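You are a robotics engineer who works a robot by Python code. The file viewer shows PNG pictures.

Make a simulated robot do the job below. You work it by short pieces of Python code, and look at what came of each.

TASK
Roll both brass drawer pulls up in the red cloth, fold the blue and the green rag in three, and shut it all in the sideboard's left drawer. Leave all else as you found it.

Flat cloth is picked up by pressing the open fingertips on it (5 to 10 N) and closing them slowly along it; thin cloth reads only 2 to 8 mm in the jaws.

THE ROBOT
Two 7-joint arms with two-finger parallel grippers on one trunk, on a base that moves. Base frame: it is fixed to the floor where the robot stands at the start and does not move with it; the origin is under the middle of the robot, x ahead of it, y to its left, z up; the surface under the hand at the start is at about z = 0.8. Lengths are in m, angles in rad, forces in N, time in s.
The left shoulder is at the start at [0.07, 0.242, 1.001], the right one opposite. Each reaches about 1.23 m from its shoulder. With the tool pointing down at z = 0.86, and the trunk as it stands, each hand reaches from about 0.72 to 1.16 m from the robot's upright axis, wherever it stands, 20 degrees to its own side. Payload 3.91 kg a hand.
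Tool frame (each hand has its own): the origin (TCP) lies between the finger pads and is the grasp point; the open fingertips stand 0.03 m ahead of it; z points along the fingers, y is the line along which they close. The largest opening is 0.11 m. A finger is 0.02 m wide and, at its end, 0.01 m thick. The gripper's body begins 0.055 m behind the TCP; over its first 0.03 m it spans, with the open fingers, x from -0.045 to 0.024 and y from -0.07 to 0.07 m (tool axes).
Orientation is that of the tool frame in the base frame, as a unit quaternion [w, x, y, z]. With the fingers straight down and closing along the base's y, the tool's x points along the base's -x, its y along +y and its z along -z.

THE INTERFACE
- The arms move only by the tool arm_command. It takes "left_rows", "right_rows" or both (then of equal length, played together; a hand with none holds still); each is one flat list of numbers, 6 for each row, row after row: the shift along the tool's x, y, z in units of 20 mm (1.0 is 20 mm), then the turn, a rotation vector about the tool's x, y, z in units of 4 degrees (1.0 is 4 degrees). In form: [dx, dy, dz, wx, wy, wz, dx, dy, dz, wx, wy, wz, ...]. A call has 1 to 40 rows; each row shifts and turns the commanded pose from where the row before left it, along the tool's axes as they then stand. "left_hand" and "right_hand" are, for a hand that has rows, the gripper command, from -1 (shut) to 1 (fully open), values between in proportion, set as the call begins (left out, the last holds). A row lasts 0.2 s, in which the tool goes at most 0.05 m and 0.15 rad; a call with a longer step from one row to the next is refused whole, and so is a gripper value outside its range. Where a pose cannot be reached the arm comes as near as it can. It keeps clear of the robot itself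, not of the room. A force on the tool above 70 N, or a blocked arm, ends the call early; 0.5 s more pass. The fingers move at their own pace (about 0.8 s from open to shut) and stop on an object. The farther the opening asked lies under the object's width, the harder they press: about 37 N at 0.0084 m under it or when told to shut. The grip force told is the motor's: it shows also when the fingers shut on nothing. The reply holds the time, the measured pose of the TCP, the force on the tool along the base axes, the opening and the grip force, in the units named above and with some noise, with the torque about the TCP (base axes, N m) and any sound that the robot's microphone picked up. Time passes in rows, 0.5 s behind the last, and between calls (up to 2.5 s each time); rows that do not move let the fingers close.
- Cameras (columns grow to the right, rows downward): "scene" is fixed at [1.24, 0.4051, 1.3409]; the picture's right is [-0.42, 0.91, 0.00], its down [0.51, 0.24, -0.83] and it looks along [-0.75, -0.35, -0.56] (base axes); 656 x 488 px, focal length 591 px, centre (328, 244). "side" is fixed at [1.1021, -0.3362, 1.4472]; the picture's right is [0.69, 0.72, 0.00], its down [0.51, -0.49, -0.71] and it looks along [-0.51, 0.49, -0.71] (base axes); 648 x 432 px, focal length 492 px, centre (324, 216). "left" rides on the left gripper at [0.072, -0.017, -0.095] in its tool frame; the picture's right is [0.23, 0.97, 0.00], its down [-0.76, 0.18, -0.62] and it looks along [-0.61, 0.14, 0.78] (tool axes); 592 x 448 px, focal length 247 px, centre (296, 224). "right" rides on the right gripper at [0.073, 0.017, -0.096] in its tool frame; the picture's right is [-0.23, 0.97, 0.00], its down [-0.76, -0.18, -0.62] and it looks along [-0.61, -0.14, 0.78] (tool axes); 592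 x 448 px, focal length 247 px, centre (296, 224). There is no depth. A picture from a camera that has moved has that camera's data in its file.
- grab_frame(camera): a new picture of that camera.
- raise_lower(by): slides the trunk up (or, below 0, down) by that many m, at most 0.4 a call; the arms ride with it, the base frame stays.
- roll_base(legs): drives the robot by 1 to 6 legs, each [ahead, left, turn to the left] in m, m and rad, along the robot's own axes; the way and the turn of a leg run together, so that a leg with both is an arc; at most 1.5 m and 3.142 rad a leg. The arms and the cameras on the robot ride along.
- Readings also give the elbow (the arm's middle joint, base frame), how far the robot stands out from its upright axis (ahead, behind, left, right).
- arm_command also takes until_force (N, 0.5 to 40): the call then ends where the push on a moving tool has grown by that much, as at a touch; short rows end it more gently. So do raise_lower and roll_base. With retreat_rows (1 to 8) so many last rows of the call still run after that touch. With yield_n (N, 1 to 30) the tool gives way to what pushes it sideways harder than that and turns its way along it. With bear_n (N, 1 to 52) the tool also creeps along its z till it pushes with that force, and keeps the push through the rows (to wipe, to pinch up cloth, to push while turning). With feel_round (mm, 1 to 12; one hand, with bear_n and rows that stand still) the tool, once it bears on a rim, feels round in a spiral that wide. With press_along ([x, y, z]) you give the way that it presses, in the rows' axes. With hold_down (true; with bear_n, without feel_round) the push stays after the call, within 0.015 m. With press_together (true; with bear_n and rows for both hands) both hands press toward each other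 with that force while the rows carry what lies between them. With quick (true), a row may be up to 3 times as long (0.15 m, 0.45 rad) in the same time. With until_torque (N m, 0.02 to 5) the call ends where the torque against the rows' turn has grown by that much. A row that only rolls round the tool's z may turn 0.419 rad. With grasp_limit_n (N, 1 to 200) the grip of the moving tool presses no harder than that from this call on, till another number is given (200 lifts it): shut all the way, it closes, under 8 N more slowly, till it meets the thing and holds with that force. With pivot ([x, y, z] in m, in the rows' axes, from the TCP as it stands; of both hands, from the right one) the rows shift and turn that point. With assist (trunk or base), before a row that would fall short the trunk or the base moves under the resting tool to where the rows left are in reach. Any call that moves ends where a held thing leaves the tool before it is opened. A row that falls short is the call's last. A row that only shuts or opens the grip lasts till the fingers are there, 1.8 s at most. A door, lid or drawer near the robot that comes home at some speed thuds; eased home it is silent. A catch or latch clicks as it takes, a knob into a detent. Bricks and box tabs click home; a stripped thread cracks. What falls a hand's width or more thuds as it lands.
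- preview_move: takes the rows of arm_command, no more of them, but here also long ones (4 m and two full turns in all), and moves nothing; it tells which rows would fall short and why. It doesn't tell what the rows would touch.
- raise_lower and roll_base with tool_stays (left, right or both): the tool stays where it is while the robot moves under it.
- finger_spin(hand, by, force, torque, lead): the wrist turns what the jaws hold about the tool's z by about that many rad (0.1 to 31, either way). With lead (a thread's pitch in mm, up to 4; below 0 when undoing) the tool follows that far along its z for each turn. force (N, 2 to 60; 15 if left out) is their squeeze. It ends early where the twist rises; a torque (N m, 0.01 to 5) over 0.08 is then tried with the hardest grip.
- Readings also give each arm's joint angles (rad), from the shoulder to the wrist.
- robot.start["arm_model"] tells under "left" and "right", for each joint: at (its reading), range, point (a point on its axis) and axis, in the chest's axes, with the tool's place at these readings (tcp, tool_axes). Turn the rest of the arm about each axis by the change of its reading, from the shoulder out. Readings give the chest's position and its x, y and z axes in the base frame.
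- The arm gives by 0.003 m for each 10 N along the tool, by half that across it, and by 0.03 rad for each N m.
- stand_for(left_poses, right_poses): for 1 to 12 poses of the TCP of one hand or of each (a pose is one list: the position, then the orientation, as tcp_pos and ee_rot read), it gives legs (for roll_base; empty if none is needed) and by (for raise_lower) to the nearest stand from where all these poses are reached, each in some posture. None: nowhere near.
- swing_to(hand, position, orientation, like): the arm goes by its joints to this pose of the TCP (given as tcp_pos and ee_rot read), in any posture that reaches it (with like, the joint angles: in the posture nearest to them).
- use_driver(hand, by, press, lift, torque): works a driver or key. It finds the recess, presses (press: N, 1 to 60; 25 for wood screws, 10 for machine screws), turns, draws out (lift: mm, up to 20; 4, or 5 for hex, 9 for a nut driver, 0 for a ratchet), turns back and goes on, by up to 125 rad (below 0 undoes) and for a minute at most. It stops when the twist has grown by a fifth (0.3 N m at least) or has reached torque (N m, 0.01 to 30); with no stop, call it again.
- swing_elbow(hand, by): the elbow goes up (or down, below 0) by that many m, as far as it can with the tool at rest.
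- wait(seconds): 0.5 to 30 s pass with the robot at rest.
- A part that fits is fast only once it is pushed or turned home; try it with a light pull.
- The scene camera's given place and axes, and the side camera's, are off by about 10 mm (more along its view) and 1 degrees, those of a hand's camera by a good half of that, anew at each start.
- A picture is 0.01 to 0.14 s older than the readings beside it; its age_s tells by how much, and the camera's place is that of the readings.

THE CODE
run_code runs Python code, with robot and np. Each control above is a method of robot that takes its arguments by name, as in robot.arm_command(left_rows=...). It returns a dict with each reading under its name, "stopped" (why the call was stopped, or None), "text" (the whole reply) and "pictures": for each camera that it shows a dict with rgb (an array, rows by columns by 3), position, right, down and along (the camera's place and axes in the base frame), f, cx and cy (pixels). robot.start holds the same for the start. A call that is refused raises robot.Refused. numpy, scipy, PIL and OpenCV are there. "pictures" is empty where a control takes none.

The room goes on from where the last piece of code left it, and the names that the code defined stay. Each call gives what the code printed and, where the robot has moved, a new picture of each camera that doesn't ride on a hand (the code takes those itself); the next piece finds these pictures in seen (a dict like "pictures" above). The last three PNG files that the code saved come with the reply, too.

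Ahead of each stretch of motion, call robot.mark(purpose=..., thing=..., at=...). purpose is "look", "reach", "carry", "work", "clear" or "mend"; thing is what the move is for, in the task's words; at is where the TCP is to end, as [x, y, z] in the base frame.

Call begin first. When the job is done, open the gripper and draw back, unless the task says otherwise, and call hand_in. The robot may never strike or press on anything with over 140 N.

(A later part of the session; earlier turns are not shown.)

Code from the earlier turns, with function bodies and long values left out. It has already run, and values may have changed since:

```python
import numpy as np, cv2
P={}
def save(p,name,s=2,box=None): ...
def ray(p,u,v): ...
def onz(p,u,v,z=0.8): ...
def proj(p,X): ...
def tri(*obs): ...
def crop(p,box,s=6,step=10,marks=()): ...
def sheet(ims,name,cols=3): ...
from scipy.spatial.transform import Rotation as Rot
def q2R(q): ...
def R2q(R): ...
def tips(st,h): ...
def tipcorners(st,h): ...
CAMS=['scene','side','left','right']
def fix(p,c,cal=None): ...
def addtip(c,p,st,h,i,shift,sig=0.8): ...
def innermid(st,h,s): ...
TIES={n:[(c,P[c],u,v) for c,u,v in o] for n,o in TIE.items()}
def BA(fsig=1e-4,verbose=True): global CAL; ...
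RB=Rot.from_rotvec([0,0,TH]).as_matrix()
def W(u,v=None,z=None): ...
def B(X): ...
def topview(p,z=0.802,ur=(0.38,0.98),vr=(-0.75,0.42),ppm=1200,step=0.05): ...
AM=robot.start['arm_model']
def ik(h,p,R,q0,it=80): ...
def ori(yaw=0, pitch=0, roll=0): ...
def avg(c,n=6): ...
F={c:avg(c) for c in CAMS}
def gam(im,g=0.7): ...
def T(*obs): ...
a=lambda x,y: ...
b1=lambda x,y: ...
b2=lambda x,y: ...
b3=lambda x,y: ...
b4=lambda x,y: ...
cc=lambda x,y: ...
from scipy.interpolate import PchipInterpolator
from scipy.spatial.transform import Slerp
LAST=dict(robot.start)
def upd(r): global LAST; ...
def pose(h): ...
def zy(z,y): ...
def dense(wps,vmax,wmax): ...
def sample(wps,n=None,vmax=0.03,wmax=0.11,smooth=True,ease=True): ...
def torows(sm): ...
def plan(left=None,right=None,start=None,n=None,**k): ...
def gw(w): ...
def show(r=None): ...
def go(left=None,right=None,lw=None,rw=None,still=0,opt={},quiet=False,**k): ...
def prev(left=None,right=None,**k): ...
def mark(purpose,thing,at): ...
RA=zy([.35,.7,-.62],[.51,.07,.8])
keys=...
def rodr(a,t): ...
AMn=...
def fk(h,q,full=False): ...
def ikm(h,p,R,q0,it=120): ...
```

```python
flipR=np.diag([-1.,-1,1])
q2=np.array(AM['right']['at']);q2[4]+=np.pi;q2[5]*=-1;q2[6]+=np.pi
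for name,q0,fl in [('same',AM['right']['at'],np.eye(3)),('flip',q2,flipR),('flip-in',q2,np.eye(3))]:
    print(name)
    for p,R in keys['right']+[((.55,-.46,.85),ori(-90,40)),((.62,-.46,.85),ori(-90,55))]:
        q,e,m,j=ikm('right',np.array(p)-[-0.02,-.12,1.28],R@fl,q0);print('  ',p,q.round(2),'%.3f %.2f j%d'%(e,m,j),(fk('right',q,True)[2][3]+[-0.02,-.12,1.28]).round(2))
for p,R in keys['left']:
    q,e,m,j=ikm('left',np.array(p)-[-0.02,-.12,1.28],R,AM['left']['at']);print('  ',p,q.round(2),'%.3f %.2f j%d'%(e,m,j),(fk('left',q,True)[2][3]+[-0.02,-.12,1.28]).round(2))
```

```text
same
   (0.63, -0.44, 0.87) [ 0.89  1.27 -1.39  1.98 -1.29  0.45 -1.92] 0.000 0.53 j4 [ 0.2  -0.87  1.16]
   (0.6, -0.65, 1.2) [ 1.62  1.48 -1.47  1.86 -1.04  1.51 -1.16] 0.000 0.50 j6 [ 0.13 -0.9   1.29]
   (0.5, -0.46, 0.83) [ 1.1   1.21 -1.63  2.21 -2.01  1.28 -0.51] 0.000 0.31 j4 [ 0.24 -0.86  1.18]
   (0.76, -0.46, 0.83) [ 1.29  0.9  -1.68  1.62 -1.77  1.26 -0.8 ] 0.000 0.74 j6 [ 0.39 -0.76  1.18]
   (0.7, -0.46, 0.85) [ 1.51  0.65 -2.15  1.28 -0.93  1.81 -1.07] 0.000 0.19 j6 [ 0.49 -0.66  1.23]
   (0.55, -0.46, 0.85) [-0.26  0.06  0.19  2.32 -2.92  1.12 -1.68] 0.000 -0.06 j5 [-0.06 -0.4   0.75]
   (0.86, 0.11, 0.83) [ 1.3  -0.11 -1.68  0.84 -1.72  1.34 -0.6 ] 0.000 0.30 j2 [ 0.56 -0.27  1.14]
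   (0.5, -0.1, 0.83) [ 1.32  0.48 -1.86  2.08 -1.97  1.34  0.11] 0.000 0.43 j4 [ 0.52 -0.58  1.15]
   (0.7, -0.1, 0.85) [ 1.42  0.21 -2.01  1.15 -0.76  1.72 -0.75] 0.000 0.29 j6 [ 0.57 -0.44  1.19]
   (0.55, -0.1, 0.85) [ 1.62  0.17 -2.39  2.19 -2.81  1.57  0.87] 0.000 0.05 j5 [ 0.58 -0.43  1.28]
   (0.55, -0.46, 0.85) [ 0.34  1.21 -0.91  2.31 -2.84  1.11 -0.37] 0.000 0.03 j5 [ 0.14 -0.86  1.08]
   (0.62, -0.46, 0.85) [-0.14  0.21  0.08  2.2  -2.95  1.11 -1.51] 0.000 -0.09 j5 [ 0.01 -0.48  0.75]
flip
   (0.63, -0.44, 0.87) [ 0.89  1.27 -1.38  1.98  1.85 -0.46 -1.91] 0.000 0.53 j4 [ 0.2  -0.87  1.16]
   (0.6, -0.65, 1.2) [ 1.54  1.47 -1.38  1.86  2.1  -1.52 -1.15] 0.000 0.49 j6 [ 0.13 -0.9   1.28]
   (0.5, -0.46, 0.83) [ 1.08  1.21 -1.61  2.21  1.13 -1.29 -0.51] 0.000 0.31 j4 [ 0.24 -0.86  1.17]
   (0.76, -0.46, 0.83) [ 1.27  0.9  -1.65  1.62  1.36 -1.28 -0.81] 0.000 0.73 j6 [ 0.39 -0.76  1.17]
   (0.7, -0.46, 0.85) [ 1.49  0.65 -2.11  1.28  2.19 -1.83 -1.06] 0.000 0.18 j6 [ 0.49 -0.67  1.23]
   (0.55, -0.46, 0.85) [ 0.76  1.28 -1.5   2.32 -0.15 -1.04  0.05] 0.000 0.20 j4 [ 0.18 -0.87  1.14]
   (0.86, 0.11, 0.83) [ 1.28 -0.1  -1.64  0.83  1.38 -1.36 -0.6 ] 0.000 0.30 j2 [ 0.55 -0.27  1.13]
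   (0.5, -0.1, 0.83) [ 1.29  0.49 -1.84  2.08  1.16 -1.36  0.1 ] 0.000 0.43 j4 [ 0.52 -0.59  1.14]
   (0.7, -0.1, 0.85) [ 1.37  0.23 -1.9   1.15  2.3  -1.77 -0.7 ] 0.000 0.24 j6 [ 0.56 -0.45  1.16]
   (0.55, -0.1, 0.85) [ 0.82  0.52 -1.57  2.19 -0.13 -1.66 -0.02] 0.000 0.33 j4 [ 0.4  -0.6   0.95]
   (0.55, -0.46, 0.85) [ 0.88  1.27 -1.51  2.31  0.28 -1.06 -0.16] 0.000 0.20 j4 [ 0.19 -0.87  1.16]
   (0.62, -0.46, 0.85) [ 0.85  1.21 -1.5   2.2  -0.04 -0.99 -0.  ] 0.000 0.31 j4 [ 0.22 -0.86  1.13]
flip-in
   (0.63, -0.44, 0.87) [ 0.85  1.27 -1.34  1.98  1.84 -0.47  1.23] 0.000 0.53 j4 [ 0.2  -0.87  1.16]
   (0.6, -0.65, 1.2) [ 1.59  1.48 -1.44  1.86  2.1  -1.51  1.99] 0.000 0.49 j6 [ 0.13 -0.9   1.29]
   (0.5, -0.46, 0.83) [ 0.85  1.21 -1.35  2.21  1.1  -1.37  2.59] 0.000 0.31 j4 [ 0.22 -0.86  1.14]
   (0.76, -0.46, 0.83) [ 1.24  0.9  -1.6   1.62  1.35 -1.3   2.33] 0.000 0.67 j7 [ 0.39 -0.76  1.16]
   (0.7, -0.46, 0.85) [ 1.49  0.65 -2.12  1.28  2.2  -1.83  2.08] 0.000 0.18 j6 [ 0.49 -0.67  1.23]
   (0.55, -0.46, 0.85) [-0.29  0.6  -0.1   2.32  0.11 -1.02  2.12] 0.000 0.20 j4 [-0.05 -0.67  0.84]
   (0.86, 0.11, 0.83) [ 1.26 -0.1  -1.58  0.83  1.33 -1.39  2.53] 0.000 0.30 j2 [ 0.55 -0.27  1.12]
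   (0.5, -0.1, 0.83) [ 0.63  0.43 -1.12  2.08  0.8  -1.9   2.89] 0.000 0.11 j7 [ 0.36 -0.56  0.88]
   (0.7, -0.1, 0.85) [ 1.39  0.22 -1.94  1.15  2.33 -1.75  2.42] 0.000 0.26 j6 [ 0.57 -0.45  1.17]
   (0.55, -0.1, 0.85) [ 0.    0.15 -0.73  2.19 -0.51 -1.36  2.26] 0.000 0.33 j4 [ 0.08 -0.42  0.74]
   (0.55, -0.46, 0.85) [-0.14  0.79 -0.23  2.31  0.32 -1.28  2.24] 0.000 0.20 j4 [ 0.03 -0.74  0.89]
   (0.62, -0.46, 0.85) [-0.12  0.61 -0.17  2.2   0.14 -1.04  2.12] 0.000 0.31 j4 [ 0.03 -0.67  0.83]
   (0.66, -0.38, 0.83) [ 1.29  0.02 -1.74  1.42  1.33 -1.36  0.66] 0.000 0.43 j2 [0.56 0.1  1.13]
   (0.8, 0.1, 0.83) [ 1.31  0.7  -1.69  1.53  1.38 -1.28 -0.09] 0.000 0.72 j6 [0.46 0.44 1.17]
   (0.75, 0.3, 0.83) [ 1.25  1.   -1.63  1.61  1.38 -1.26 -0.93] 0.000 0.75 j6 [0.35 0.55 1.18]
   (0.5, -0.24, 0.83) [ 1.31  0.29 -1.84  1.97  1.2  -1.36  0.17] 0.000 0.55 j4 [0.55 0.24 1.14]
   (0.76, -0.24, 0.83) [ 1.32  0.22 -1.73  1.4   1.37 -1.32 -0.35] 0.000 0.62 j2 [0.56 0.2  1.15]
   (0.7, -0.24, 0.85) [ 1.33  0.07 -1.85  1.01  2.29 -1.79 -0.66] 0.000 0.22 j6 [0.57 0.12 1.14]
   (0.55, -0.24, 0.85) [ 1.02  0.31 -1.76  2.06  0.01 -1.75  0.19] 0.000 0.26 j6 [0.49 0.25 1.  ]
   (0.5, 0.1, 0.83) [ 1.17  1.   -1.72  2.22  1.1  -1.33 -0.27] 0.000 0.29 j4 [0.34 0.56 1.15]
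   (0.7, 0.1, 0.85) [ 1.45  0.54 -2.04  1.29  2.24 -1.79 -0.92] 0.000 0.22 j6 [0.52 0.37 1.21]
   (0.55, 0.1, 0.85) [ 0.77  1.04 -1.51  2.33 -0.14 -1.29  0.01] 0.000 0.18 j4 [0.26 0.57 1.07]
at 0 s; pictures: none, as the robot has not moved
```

```python
mark('reach','blue rag',(.6,-.44,.9))
r=upd(robot.roll_base(legs=[[-0.0365,-0.126,0.2208]]));show(r);print(r['robot x, y, heading'])
r=upd(robot.raise_lower(by=0.27,tool_stays='both'));print(r['text']);show(r)
F={c:avg(c,3) for c in CAMS}
save(F['left'],'l.png',1.6);save(F['right'],'r.png',1.6)
```

```text
left p [0.5304 0.3145 1.0153] z [-0. -0. -1.] y [-0.01  1.   -0.  ] F [-0.1 -0.2 -0.4] w 0.1099 g 0.1 q [ 2.44  1.3  -2.1   2.12  1.91 -1.72  0.78] elb [0.15 0.63 1.12]
right p [ 0.6778 -0.2662  1.0138] z [-0. -0. -1.] y [-0.  1. -0.] F [ 0.1 -0.  -0.1] w 0.1099 g 0.0 q [ 1.88  0.74 -1.57  1.85 -1.29  1.7  -2.01] elb [ 0.43 -0.7   1.13]
[-0.0172, -0.1268, 0.228]
time: 6.8
left_tcp_pos: [0.4492, 0.4228, 1.0147]
left_ee_rot: [-0.001, -0.114, 0.993, -0.001]
left_force: [-0.3, -0.3, 0.1]
left_torque: [0.05, -0.04, 0.0]
left_gripper_width: 0.1099
left_grip_force: 0.1
left_joint angles: [2.112, 1.332, -2.307, 2.199, 1.543, -1.326, 0.826]
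left_elbow: [0.018, 0.66, 1.331]
right_tcp_pos: [0.7195, -0.1112, 1.0135]
right_ee_rot: [-0.002, -0.112, 0.994, -0.001]
right_force: [-0.2, 0.1, -0.1]
right_torque: [0.0, -0.02, 0.0]
right_gripper_width: 0.1099
right_grip_force: 0.1
right_joint angles: [1.607, 0.763, -1.738, 1.929, -1.6, 1.428, -1.972]
right_elbow: [0.587, -0.595, 1.282]
trunk travel left (down, up): [-0.716, 0.224]
robot x, y, heading: [-0.0171, -0.1267, 0.228]
stands out: [0.78, 0.27, 0.86, 0.67]
chest position: [-0.0099, -0.1255, 1.2719]
chest axes: [[0.9742, 0.2257, -0.0084], [-0.2257, 0.9742, -0.0018], [0.0077, 0.0037, 1.0]]
left p [0.5309 0.3142 1.0147] z [-0. -0. -1.] y [-0.01  1.   -0.  ] F [-0.4 -0.2  0.1] w 0.1099 g 0.1 q [ 2.11  1.33 -2.31  2.2   1.54 -1.33  0.83] elb [0.16 0.64 1.33]
right p [ 0.6777 -0.2661  1.0135] z [-0. -0. -1.] y [-0.  1. -0.] F [-0.2  0.1 -0.1] w 0.1099 g 0.1 q [ 1.61  0.76 -1.74  1.93 -1.6   1.43 -1.97] elb [ 0.44 -0.71  1.28]
at 7 s; pictures: scene, side, l.png, r.png
```

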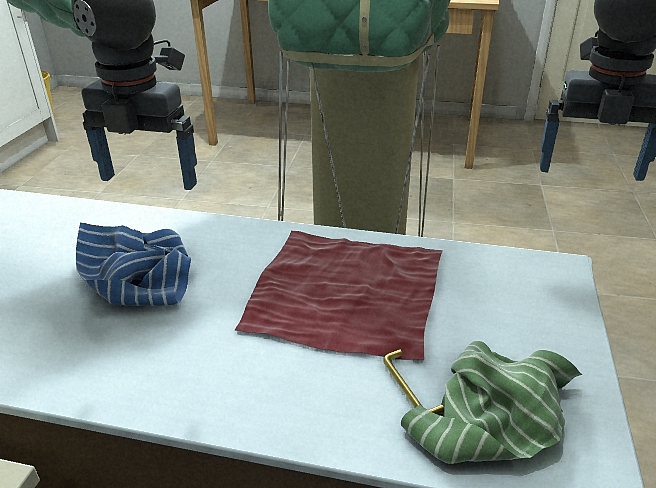

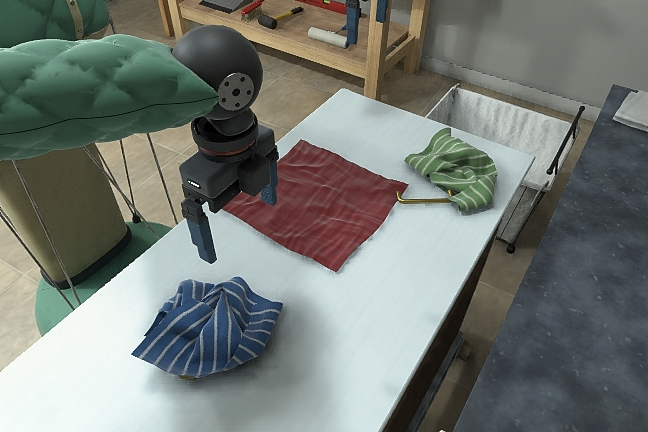

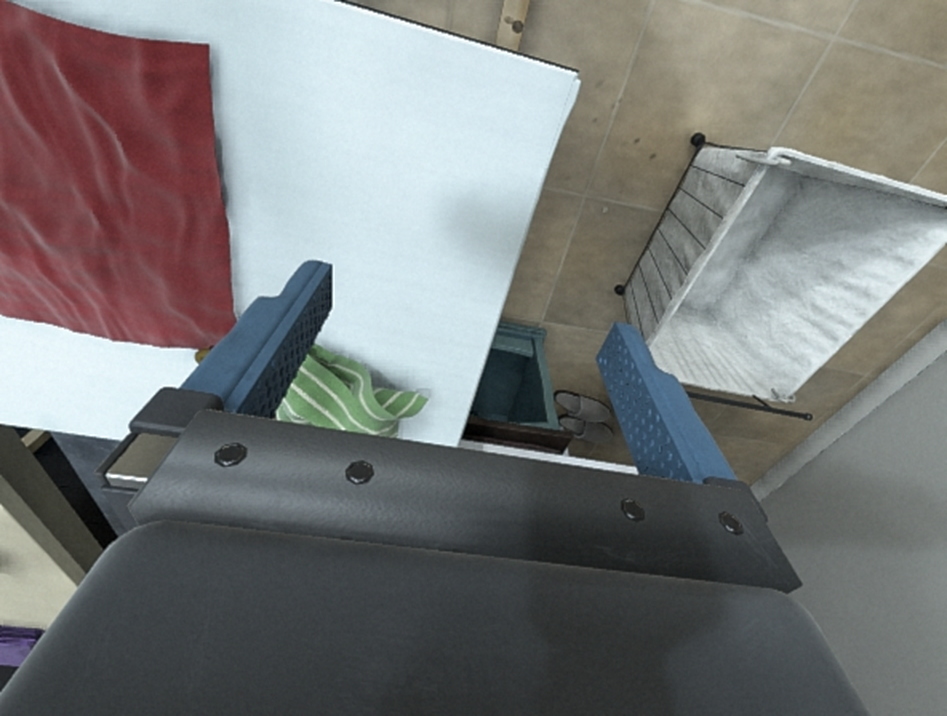

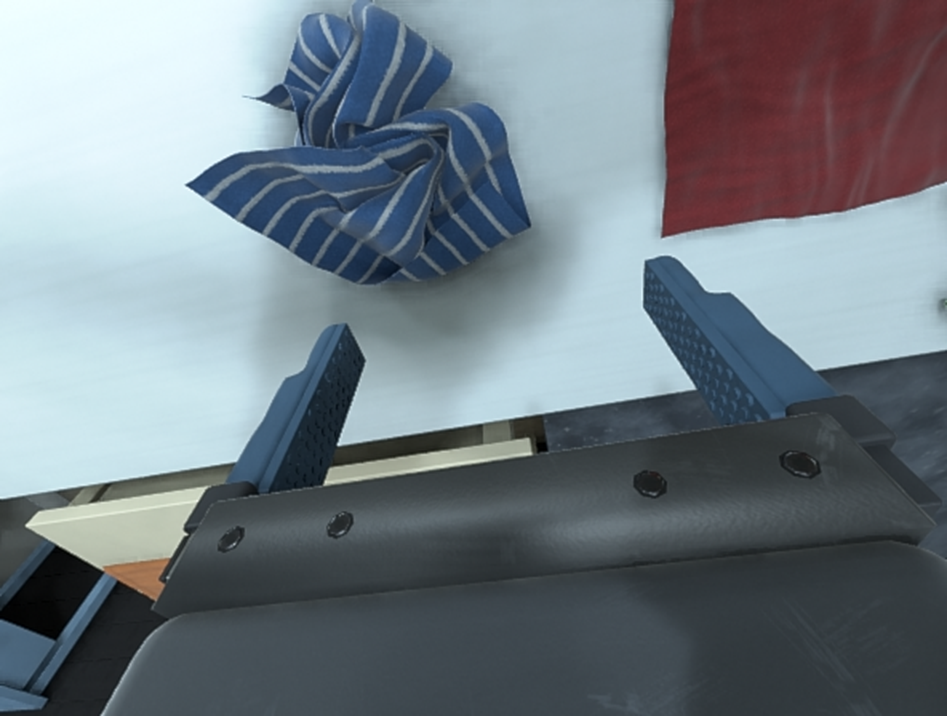

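```python
Fr0=fix(P['right'],'right')
def T2(*obs):
    X,e=tri(*obs);return B(X),e
print('A',T2((Fr0,162.3,143.7),(F['right'],186/1.6,186/1.6),(F['scene'],80,222.2)))
print('C',T2((Fr0,184,84.2),(F['right'],243/1.6,96/1.6),(F['side'],144.5,335.8)))
print('C2',T2((Fr0,205,70.5),(F['right'],280/1.6,84/1.6),(F['side'],162,311)))
print('slat',B(onz(F['left'],322,15,0.02)),B(onz(F['left'],315,30,0.02)))
print('redFR',B(onz(F['right'],662/1.6,237/1.6,.803)),'redNL',B(onz(F['left'],209/1.6,44/1.6,.802)),B(onz(F['left'],578/1.6,78/1.6,.798)),B([0.7586,0.0305,0.8023]),B([0.4477,0.2334,0.8016]))
def chest():
    return B(LAST['chest position']),RB.T@np.array(LAST['chest axes']).T
def ikw(h,p,R,q0=None):
    c,C=chest();return ikm(h,C.T@(np.array(p)-c),C.T@R,LAST[h+'_joint angles'] if q0 is None else q0)
RA=zy([.35,.7,-.62],[-.51,-.07,-.8])
Ap=np.array([0.6212,-0.4374,0.8634])
print(RA.T)
q,e,m,j=ikw('right',Ap-0.09*RA[:,2],RA,q2);print(q,e,m,j)
print(ikw('right',Ap,RA,q))
```

```text
A (array([ 0.6217, -0.4365,  0.864 ]), [0.0006, 0.0007, 0.0002])
C (array([ 0.5883, -0.3978,  0.8224]), [0.0005, 0.0003, 0.0004])
C2 (array([ 0.5898, -0.3631,  0.843 ]), [0.0015, 0.0015, 0.0029])
slat [0.3946 0.3652 0.02  ] [0.4386 0.3532 0.02  ]
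redFR [ 0.7471 -0.1358  0.803 ] redNL [0.4868 0.1314 0.802 ] [0.4501 0.364  0.798 ] [ 0.7469 -0.1364  0.8023] [0.4879 0.1297 0.8016]
[[ 0.6623 -0.6544 -0.3649]
 [-0.6622 -0.2833 -0.6937]
 [ 0.3505  0.7011 -0.621 ]]
[ 0.9025  1.4159 -1.3249  2.0315  2.0408 -0.5224 -2.0607] 1.3595052507406992e-16 0.4817382575506035 4
(array([ 0.7314,  1.2456, -1.1741,  1.9705,  1.7923, -0.5152, -1.8789]), np.float64(3.049991849335677e-16), np.float64(0.542753227463358), np.int64(4))
at 7 s; pictures: none, as the robot has not moved
```

```python
HB=np.array([[x,y,z] for x in(-.045,.024) for y in(-.07,.07) for z in(-.055,-.1)]+[[0,-.065,.03],[0,.065,.03],[.1,0,-.1],[.075,0,-.075]])
def swingcheck(h,q1,n=11):
    c,C=chest();q0=np.array(LAST[h+'_joint angles'])
    for s in np.linspace(0,1,n):
        x,R=fk(h,q0+(q1-q0)*s);x=C@x+c;R=C@R
        print('%.1f'%s,x.round(3),R[:,2].round(2),'low %.3f'%(x+HB@R.T)[:,2].min())
pre=Ap-0.13*RA[:,2]+[0,0,.01]
q,e,m,j=ikw('right',pre,RA,q2);print(pre,q);swingcheck('right',q)
```

```text
[ 0.5756 -0.5285  0.9541] [ 0.9802  1.4915 -1.3655  2.0569  2.1302 -0.5633 -2.1189]
0.0 [ 0.671 -0.268  1.02 ] [ 0. -0. -1.] low 0.990
0.1 [ 0.621 -0.241  1.018] [-0.25  0.36 -0.9 ] low 0.970
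0.2 [ 0.597 -0.221  1.046] [-0.34  0.69 -0.64] low 0.993
0.3 [ 0.605 -0.22   1.085] [-0.25  0.91 -0.33] low 1.032
0.4 [ 0.638 -0.246  1.115] [-0.01  1.   -0.07] low 1.055
0.5 [ 0.68  -0.295  1.121] [0.29 0.95 0.04] low 1.070
0.6 [ 0.71  -0.359  1.097] [ 0.56  0.83 -0.01] low 1.030
0.7 [ 0.716 -0.424  1.053] [ 0.7   0.69 -0.18] low 0.984
0.8 [ 0.691 -0.477  1.003] [ 0.69  0.61 -0.4 ] low 0.938
0.9 [ 0.64  -0.512  0.966] [ 0.55  0.61 -0.57] low 0.895
1.0 [ 0.576 -0.529  0.954] [ 0.35  0.7  -0.62] low 0.890
at 7 s; pictures: none, as the robot has not moved
```

```python
mark('reach','blue rag',Ap)
r=upd(robot.swing_to(hand='right',position=[float(x) for x in W(pre)],orientation=[float(x) for x in R2q(RB@RA)],like=[float(x) for x in q]));show(r)
F={c:avg(c,3) for c in CAMS}
im=crop(F['right'],(100,60,500,330),3,50,marks=[proj(F['right'],W(x)) for x in [Ap,(0.5883,-0.3978,0.8224)]]);im.save('r.png')
```

```text
left p [0.5307 0.3127 1.0158] z [-0.  0. -1.] y [-0.01  1.    0.  ] F [-0.5  0.1  0. ] w 0.1099 g 0.1 q [ 2.12  1.33 -2.31  2.19  1.55 -1.32  0.82] elb [0.16 0.64 1.33]
right p [ 0.5757 -0.5287  0.9541] z [ 0.35  0.7  -0.62] y [-0.66 -0.28 -0.69] F [-0.3  0.4  0.1] w 0.1099 g 0.0 q [ 0.96  1.5  -1.34  2.07  2.12 -0.56 -2.1 ] elb [ 0.09 -0.9   1.24]
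at 14 s; pictures: scene, side, r.png
```

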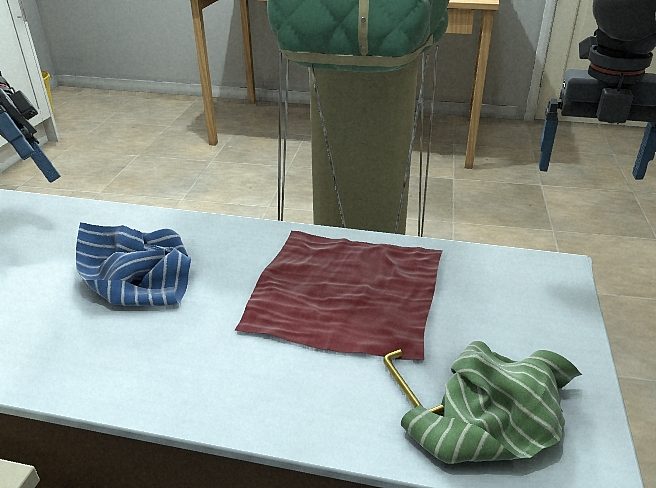

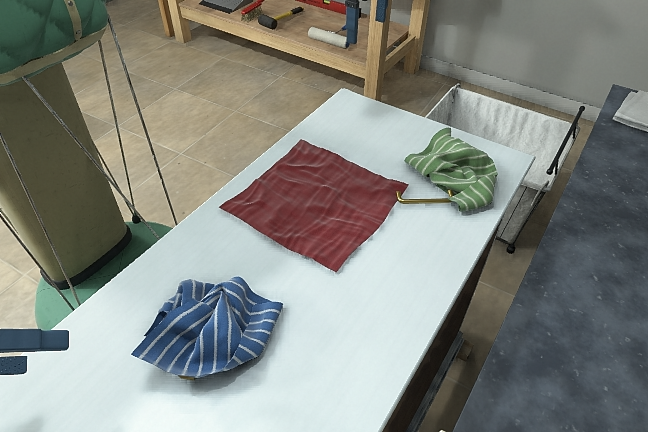

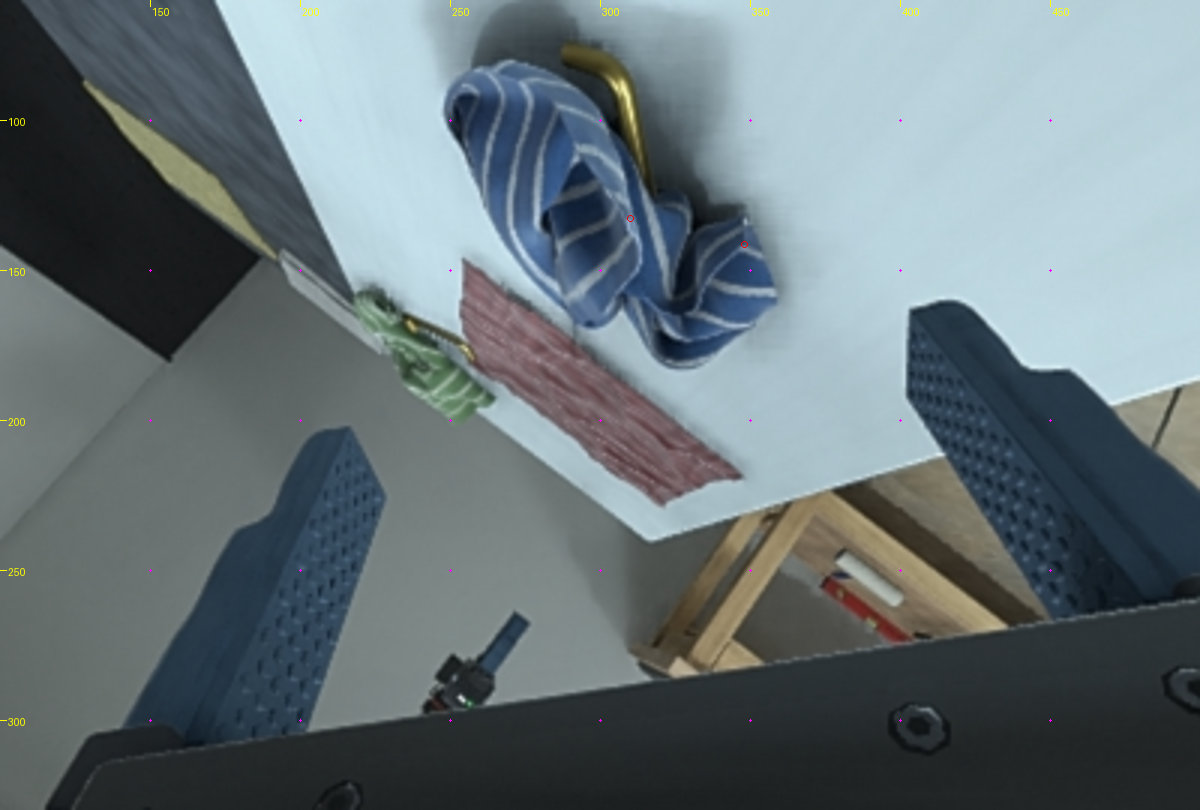

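```python
rp=F['right']['raw']
TIES['redFR'].append(('right',rp,254.3,145.7));TIES['redNL'].append(('right',rp,321,228.7))
TIES['redNR']=[('scene',P['scene'],291.3,230.7),('side',P['side'],219,207.2),('right',rp,348.3,219.3)]
TIES['C']=[('right',P['right'],184,84.2),('side',P['side'],144.5,335.8),('right',rp,348.3,133)]
BA()
F={c:dict(fix(F[c]['raw'],c),raw=F[c]['raw']) for c in CAMS}
sheet([gam(crop(F['right'],(240,60,370,190),7,10,marks=[proj(F['right'],W(x)) for x in [Ap]]))],'r.png',1)
```

```text
cost 30.571911297122384 50
[ 0.8  0.5 -0.6  0.1  0.6 -0.5 -0.6 -0.6  0.6 -0.4  0.1  0.   0.4 -1.
 -1.8 -0.3  0.2 -0.2  0.  -0.  -0.9 -1.  -0.8 -1.2 -0.1  0.3 -0.  -0.1
 -0.   0.4  0.2 -0.4  0.2  0.7 -0.  -0.  -0.8 -0.4  0.3 -0.5 -1.3 -1.7
  0.   0.  -0.   0.  -0.  -0.   0.1  0.  -0.3  1.3 -1.1  0.1  0.9 -0.8
 -0.3 -0.1  0.2 -0.2  0.1  0.1  0.5 -0.1 -0.3  0.1  0.1  0.5 -0.1 -0.5
 -0.1 -0.9  0.1 -1.5  1.   1.   0.4  2.6  1.5  3. ]
scene [ 0.0072 -0.0051 -0.0196  0.0013 -0.0187  0.0013 -0.    ]
side [-0.0037 -0.0025 -0.0002 -0.0126  0.0148 -0.012  -0.    ]
left [ 0.0004 -0.0025 -0.0119  0.0001 -0.0056 -0.0012 -0.    ]
right [-0.0069 -0.0009 -0.0032  0.0106  0.0023  0.0024 -0.    ]
redNL [0.4504 0.2338 0.8018]
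redFL [0.7056 0.2856 0.806 ]
redFR [0.7598 0.0313 0.8034]
topFL [0.8251 0.5594 0.7987]
gtip [0.6594 0.4705 0.8177]
btip [ 0.7037 -0.2907  0.8618]
btip2 [ 0.749  -0.0736  0.8065]
pullend [0.704  0.2543 0.8054]
redNR [ 0.5033 -0.02    0.8037]
C [ 0.6634 -0.2603  0.8168]
at 14 s; pictures: r.png
```

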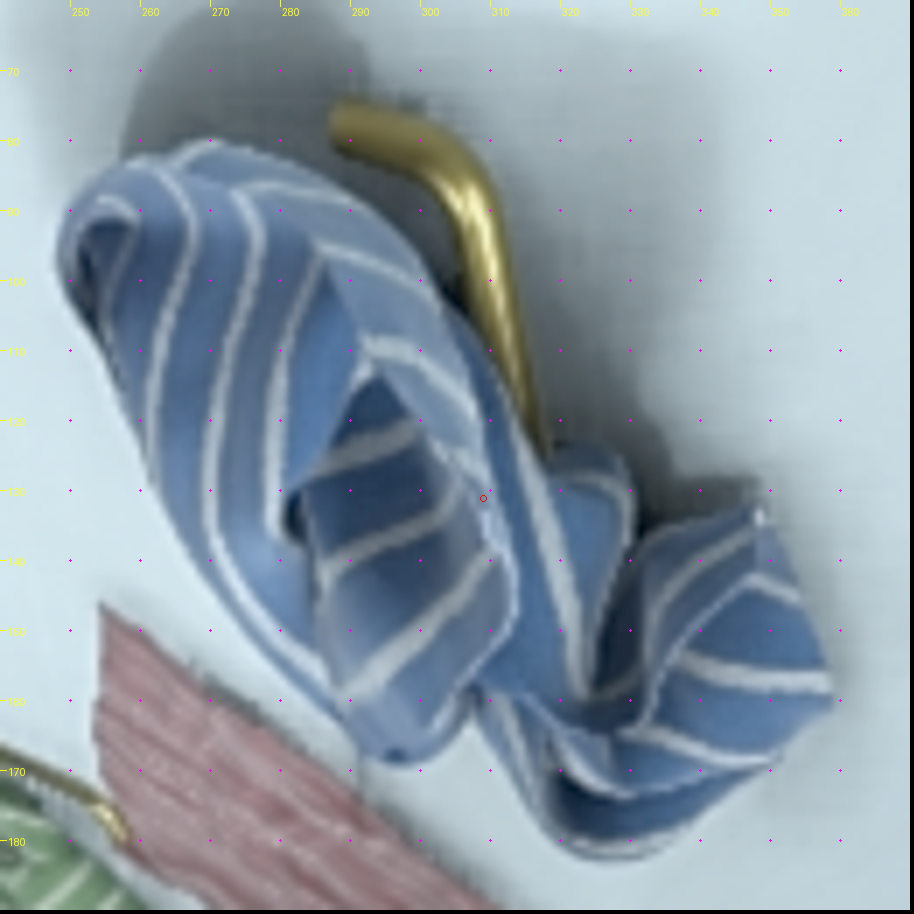

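```python
del TIES['C'];BA(verbose=False)
r=go(right=[(Ap-0.06*RA[:,2],RA),(Ap+0.003*RA[:,2],RA)],rw=0.04,vmax=0.02)
F={c:avg(c,2) for c in ['right']}
gam(crop(F['right'],(180,60,440,300),3.5,20)).save('r.png')
```

```text
rows 8
left p [0.5303 0.3136 1.0156] z [-0.  0. -1.] y [-0.01  1.    0.  ] F [-0.5 -0.2  0.3] w 0.1099 g 0.1 q [ 2.12  1.33 -2.31  2.2   1.55 -1.33  0.82] elb [0.16 0.64 1.33]
right p [ 0.6223 -0.4343  0.8621] z [ 0.34  0.7  -0.62] y [-0.66 -0.29 -0.69] F [-0.3  0.6  0.7] w 0.0403 g 0.1 q [ 0.92  1.26 -1.39  1.98  1.85 -0.46 -1.9 ] elb [ 0.19 -0.87  1.16]
  > right joints allow a turn about the tool's z of: [5.585, -1.047]
at 16 s; pictures: scene, side, r.png
```

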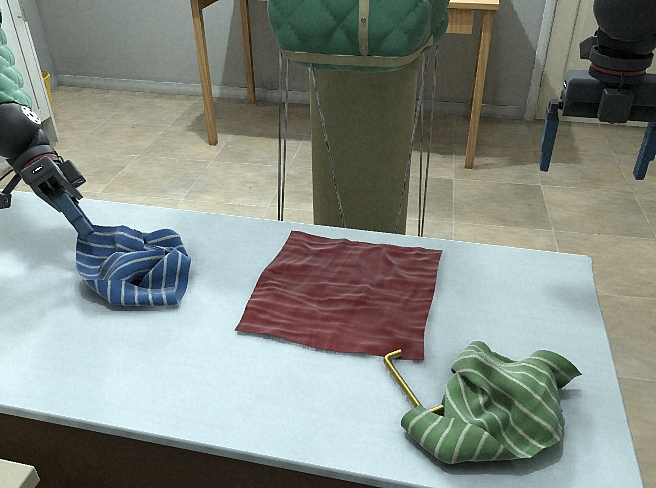

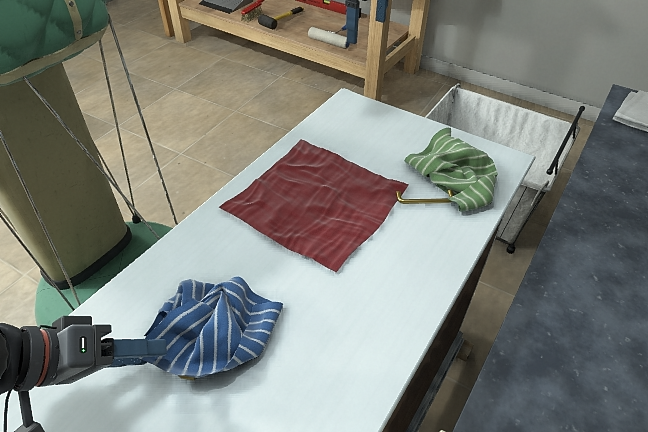

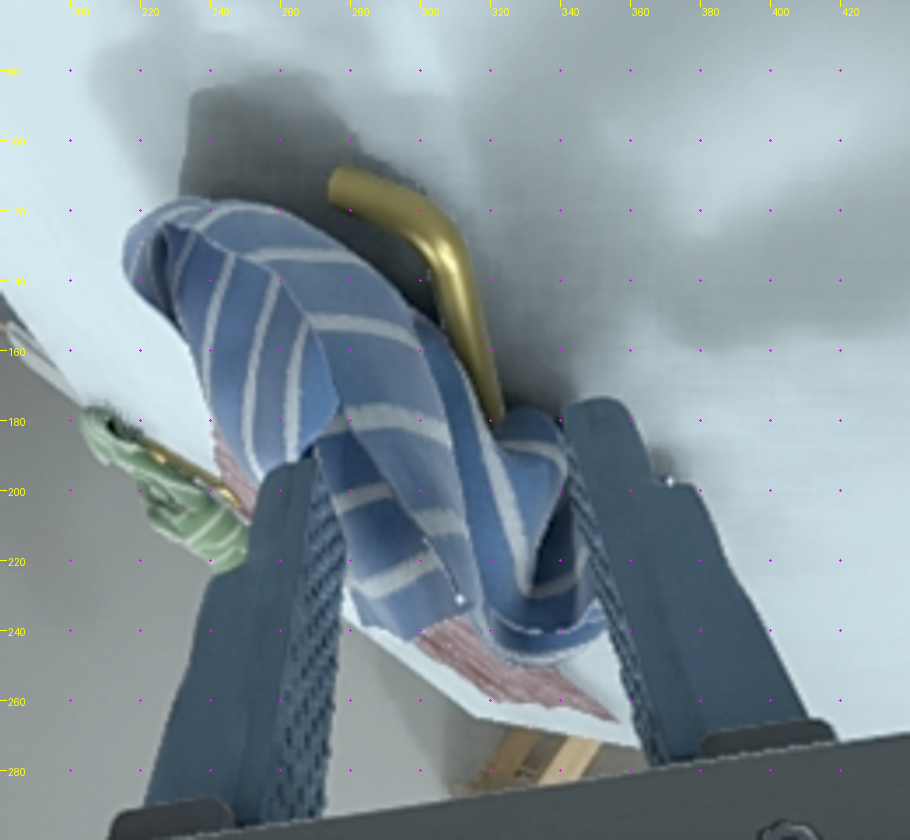

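```python
def grip(lw=None,rw=None,n=1,**opt):
    a={}
    if lw is not None: a.update(left_rows=[0.]*6*n,left_hand=gw(lw))
    if rw is not None: a.update(right_rows=[0.]*6*n,right_hand=gw(rw))
    r=upd(robot.arm_command(**a,**opt));show(r);return r
r=grip(rw=0)
if LAST['right_gripper_width']>0.0008:
    mark('carry','blue rag',(.62,-.56,1.2))
    r=go(right=[((.625,-.425,.95),RA),((.63,-.42,1.1),ori(90,10,40)),((.63,-.47,1.19),ori(90,0,35)),((.62,-.56,1.2),ori(90,0,35))],vmax=0.025)
F={c:avg(c,2) for c in ['right']}
save(F['right'],'r.png',1.5)
```

```text
left p [0.5305 0.3136 1.0155] z [-0.  0. -1.] y [-0.01  1.    0.  ] F [-0.3 -0.  -0.1] w 0.1099 g 0.1 q [ 2.12  1.33 -2.31  2.19  1.55 -1.33  0.82] elb [0.16 0.64 1.33]
right p [ 0.6224 -0.4343  0.8617] z [ 0.34  0.7  -0.62] y [-0.66 -0.29 -0.69] F [-0.3  0.4  0.5] w 0.0018 g 37.3 q [ 0.92  1.26 -1.39  1.98  1.85 -0.46 -1.9 ] elb [ 0.19 -0.87  1.16]
  > right joints allow a turn about the tool's z of: [5.585, -1.047]
rows 21
left p [0.5305 0.3131 1.0158] z [-0.  0. -1.] y [-0.01  1.    0.  ] F [-0.2  0.4  0. ] w 0.1099 g 0.1 q [ 2.12  1.33 -2.31  2.19  1.55 -1.33  0.82] elb [0.16 0.64 1.33]
right p [ 0.6182 -0.5612  1.1998] z [ 0.    0.57 -0.82] y [-1.  0. -0.] F [-0.1 -0.3  0.3] w 0.0018 g 36.9 q [ 1.4   1.37 -1.21  1.9   2.12 -1.44 -1.02] elb [ 0.17 -0.89  1.26]
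  > right joints allow a turn about the tool's z of: [4.014, -1.92]
at 21 s; pictures: scene, side, r.png
```

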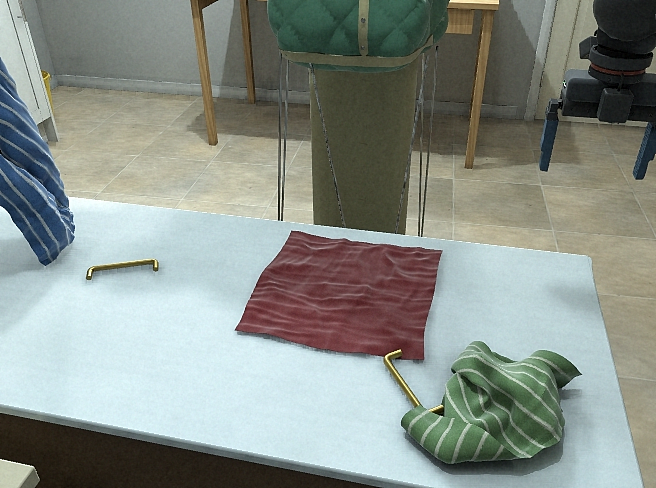

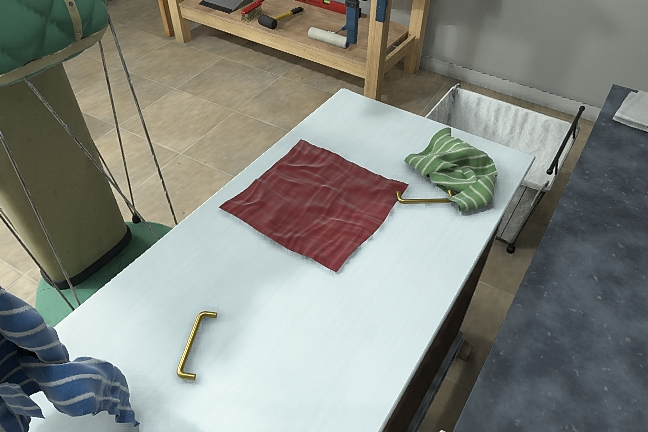

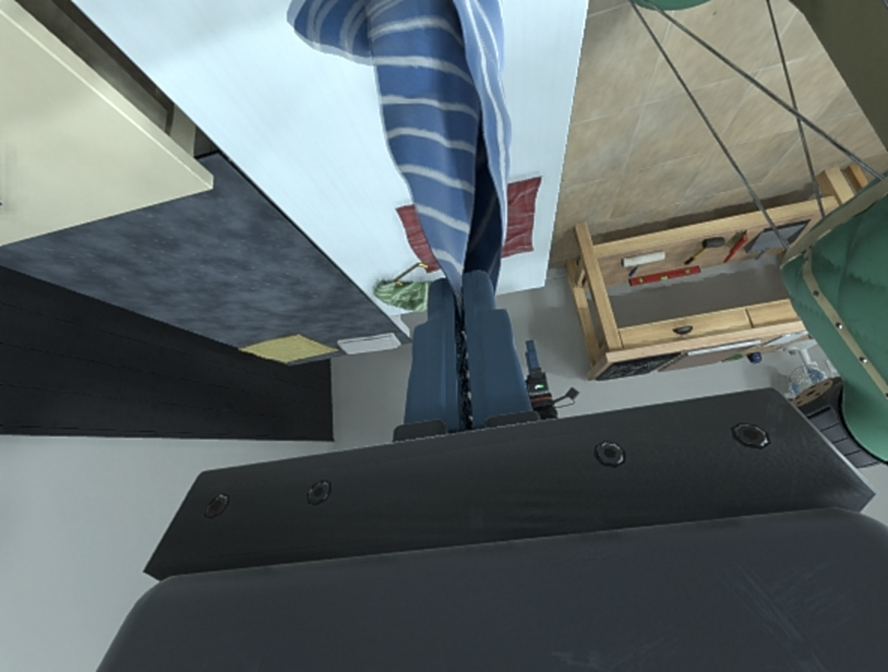

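```python
F={c:avg(c,3) for c in CAMS}
sheet([gam(crop(F['scene'],(0,40,180,300),3.5,20)),gam(crop(F['side'],(0,270,230,432),4,20))],'a.png',2)
save(F['left'],'l.png',1.5)
print(F['scene']['raw']['age_s'],robot.grab_frame(camera='scene')['time'])
```

```text
Traceback (most recent call last):
  File "code22", line 5, in <module>
    print(F['scene']['raw']['age_s'],robot.grab_frame(camera='scene')['time'])
                                     ~~~~~~~~~~~~~~~~~~~~~~~~~~~~~~~~^^^^^^^^
KeyError: 'time'
at 24 s; pictures: a.png, l.png
```

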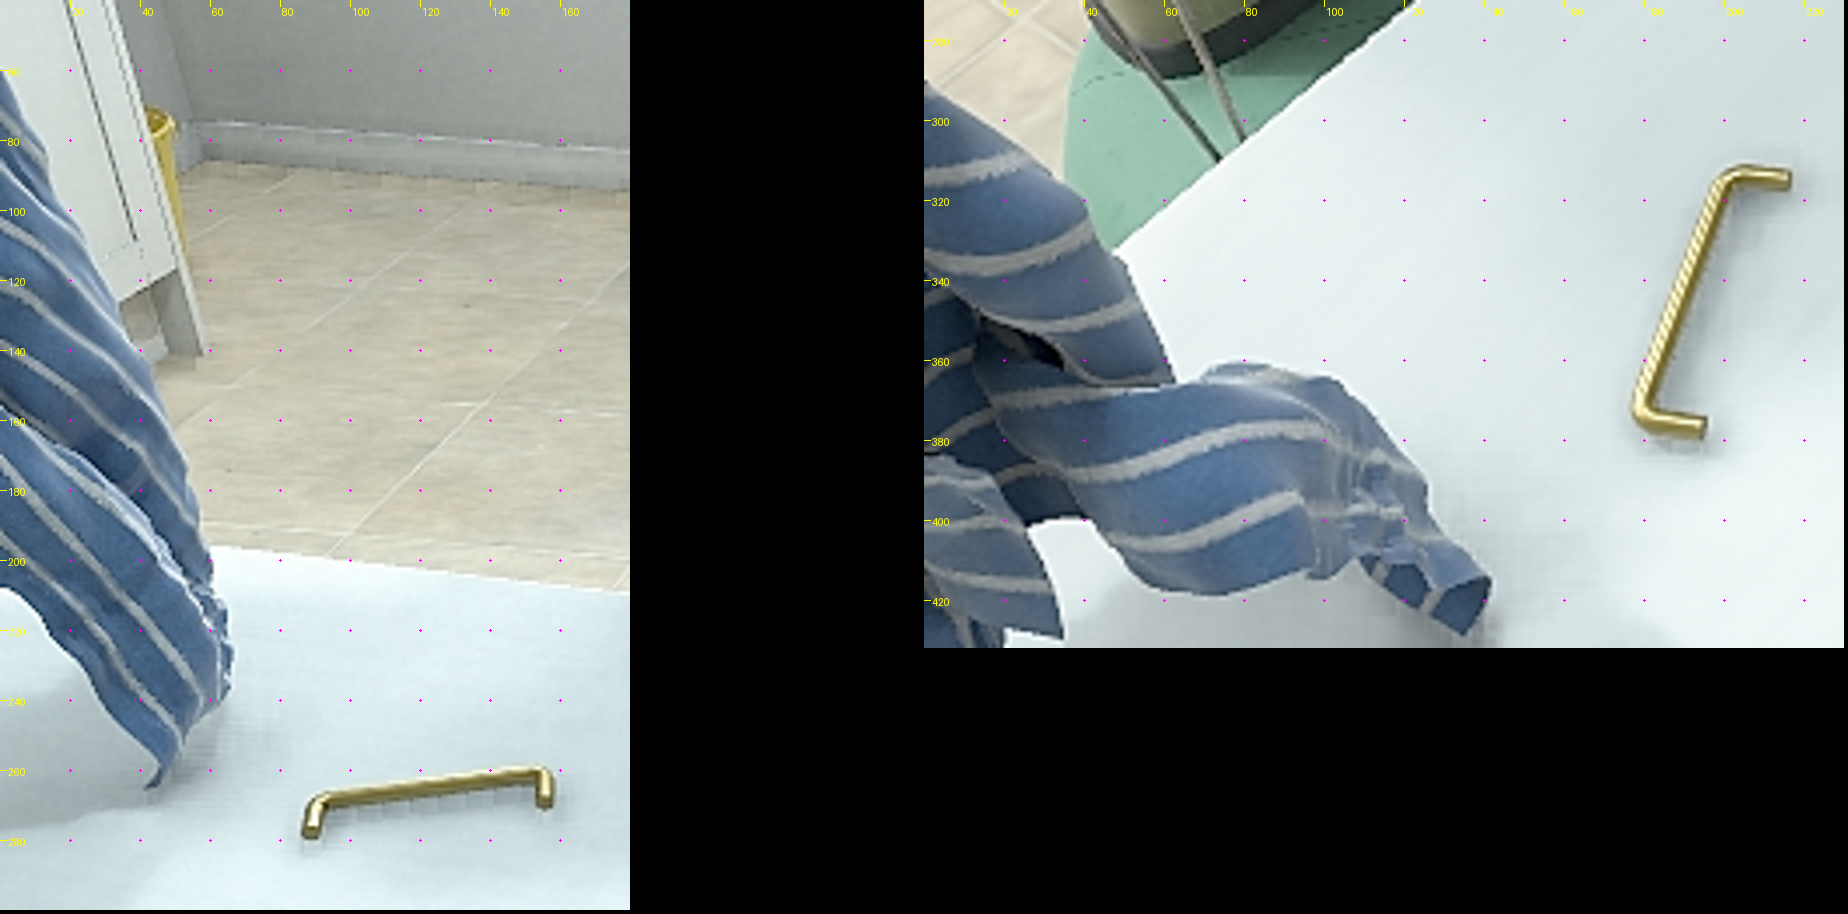

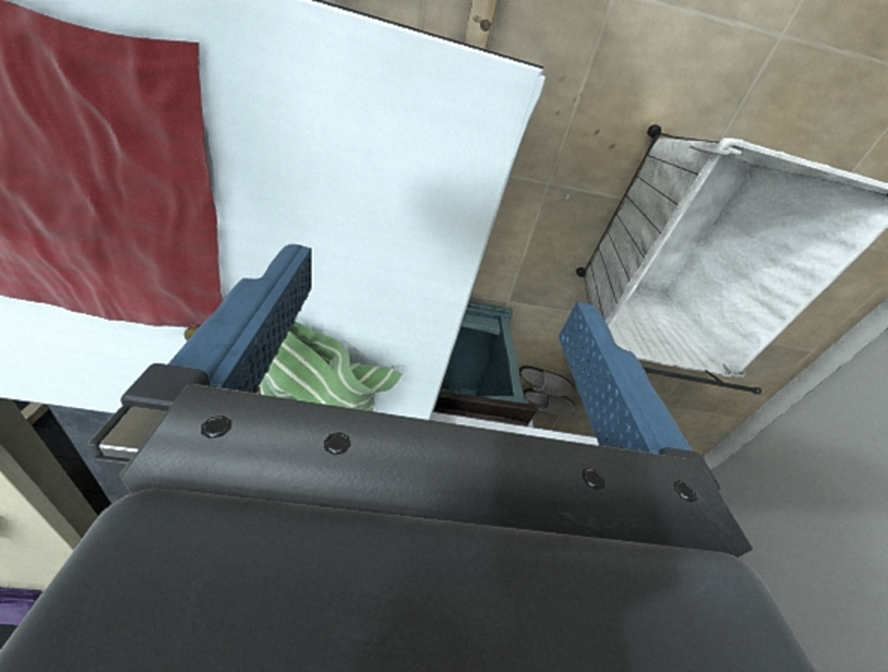

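```python
s1=lambda x,y:('scene',x/3.5,40+y/3.5)
s2=lambda x,y:('side',(x-924)/4,270+y/4)
print('leg tips',T(s1(310,835),s2(1706,428)),T(s1(545,803),s2(1791,180)))
print('bends',T(s1(318,800),s2(1638,420)),T(s1(540,773),s2(1732,174)))
print('rag bottom',T(s1(145,790),s2(1466,636)))
sheet([topview(F['side'],z=.803,ur=(.58,.72),vr=(-.44,-.28),ppm=4000,step=.02),topview(F['scene'],z=.803,ur=(.58,.72),vr=(-.44,-.28),ppm=4000,step=.02),topview(F['side'],z=.805,ur=(.72,.86),vr=(.03,.19),ppm=4000,step=.02),topview(F['scene'],z=.805,ur=(.72,.86),vr=(.03,.19),ppm=4000,step=.02)],'a.png',2)
```

```text
leg tips (array([ 0.684 , -0.3982,  0.8047]), [0.0004, 0.0004]) (array([ 0.6407, -0.307 ,  0.805 ]), [0.0001, 0.0001])
bends (array([ 0.6617, -0.4085,  0.8053]), [0.0007, 0.0007]) (array([ 0.6218, -0.3183,  0.807 ]), [0.0003, 0.0003])
rag bottom (array([ 0.6692, -0.4917,  0.8043]), [0.0, 0.0])
at 24 s; pictures: a.png
```

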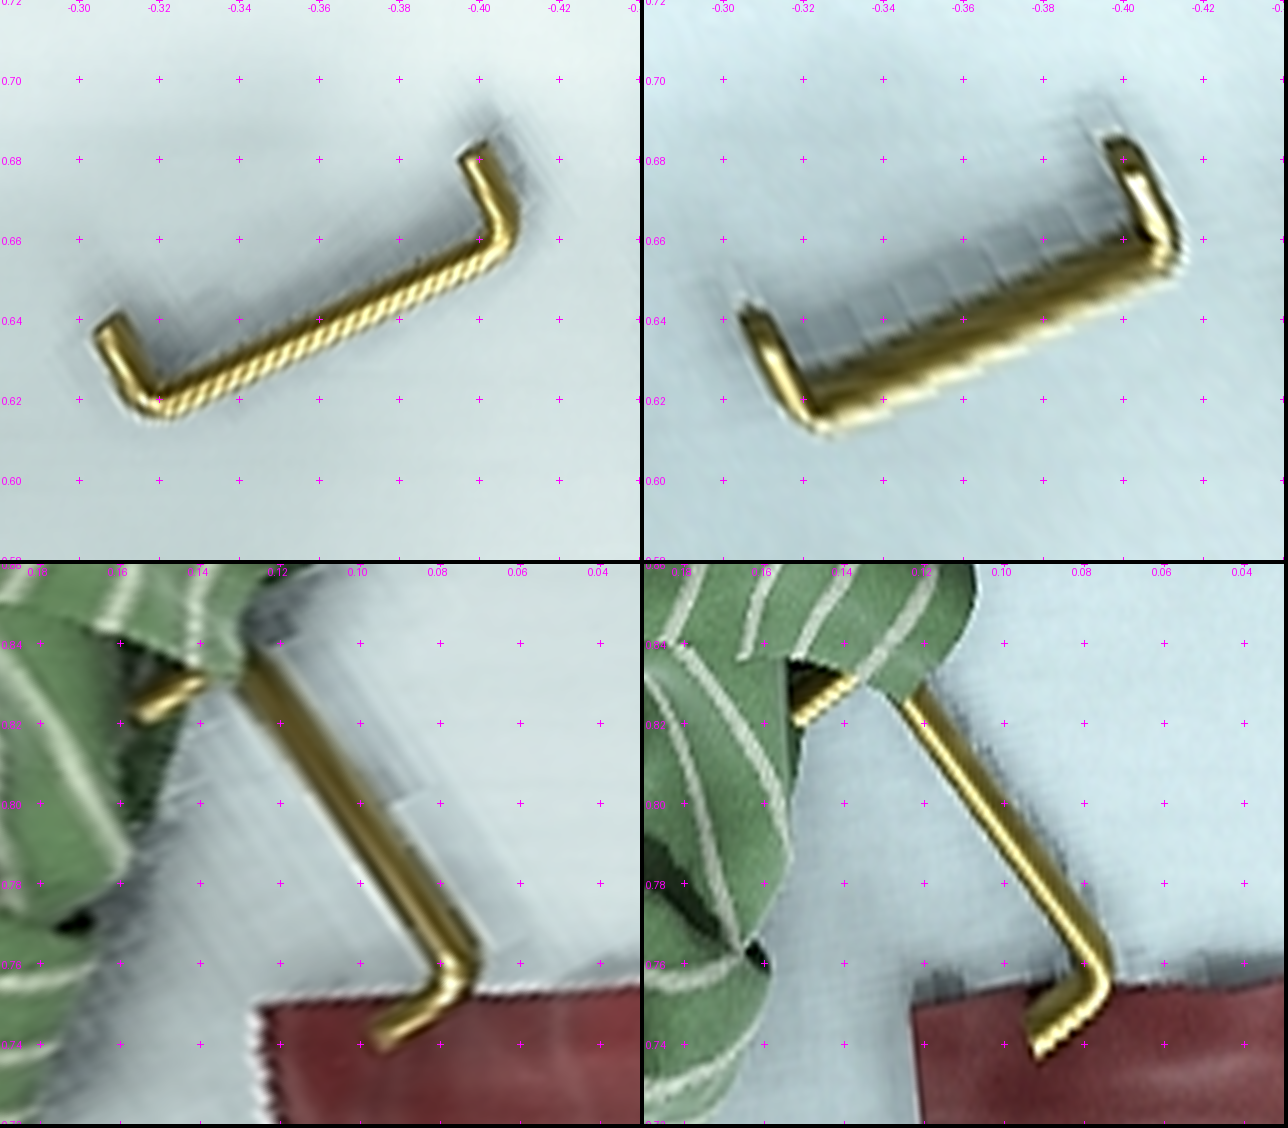

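```python
show()
p2=np.array([0.639,-0.3645]);R2=ori(-65)
path=[((.60,-.1,.98),ori(-40)),((.637,-.34,.91),R2),((*p2,.86),R2)]
prev(left=path)
mark('reach','brass drawer pull',(*p2,.832))
r=go(left=path,lw=0.035,vmax=0.04)
F={c:avg(c,2) for c in ['left']}
crop(F['left'],(150,40,450,300),3,20,marks=[proj(F['left'],W(*p2,.804))]).save('l.png')
```

```text
left p [0.5305 0.3131 1.0158] z [-0.  0. -1.] y [-0.01  1.    0.  ] F [-0.2  0.4  0. ] w 0.1099 g 0.1 q [ 2.12  1.33 -2.31  2.19  1.55 -1.33  0.82] elb [0.16 0.64 1.33]
right p [ 0.6182 -0.5612  1.1998] z [ 0.    0.57 -0.82] y [-1.  0. -0.] F [-0.1 -0.3  0.3] w 0.0018 g 36.9 q [ 1.4   1.37 -1.21  1.9   2.12 -1.44 -1.02] elb [ 0.17 -0.89  1.26]
  > right joints allow a turn about the tool's z of: [4.014, -1.92]
28 rows: every row is in reach
rows 21
left p [ 0.6381 -0.3645  0.8617] z [ 0.  0. -1.] y [0.91 0.42 0.  ] F [-0.5  0.1  0.2] w 0.0347 g 0.1 q [ 1.57  0.01 -1.98  1.53  1.58 -1.16  0.37] elb [0.56 0.1  1.26]
right p [ 0.6177 -0.562   1.1997] z [ 0.    0.57 -0.82] y [-1.  0. -0.] F [-0.7  0.1  0.3] w 0.0018 g 36.6 q [ 1.42  1.37 -1.22  1.92  2.12 -1.44 -1.01] elb [ 0.17 -0.89  1.26]
  > left joints allow a turn about the tool's z of: [3.316, -2.618]
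at 29 s; pictures: scene, side, l.png
```

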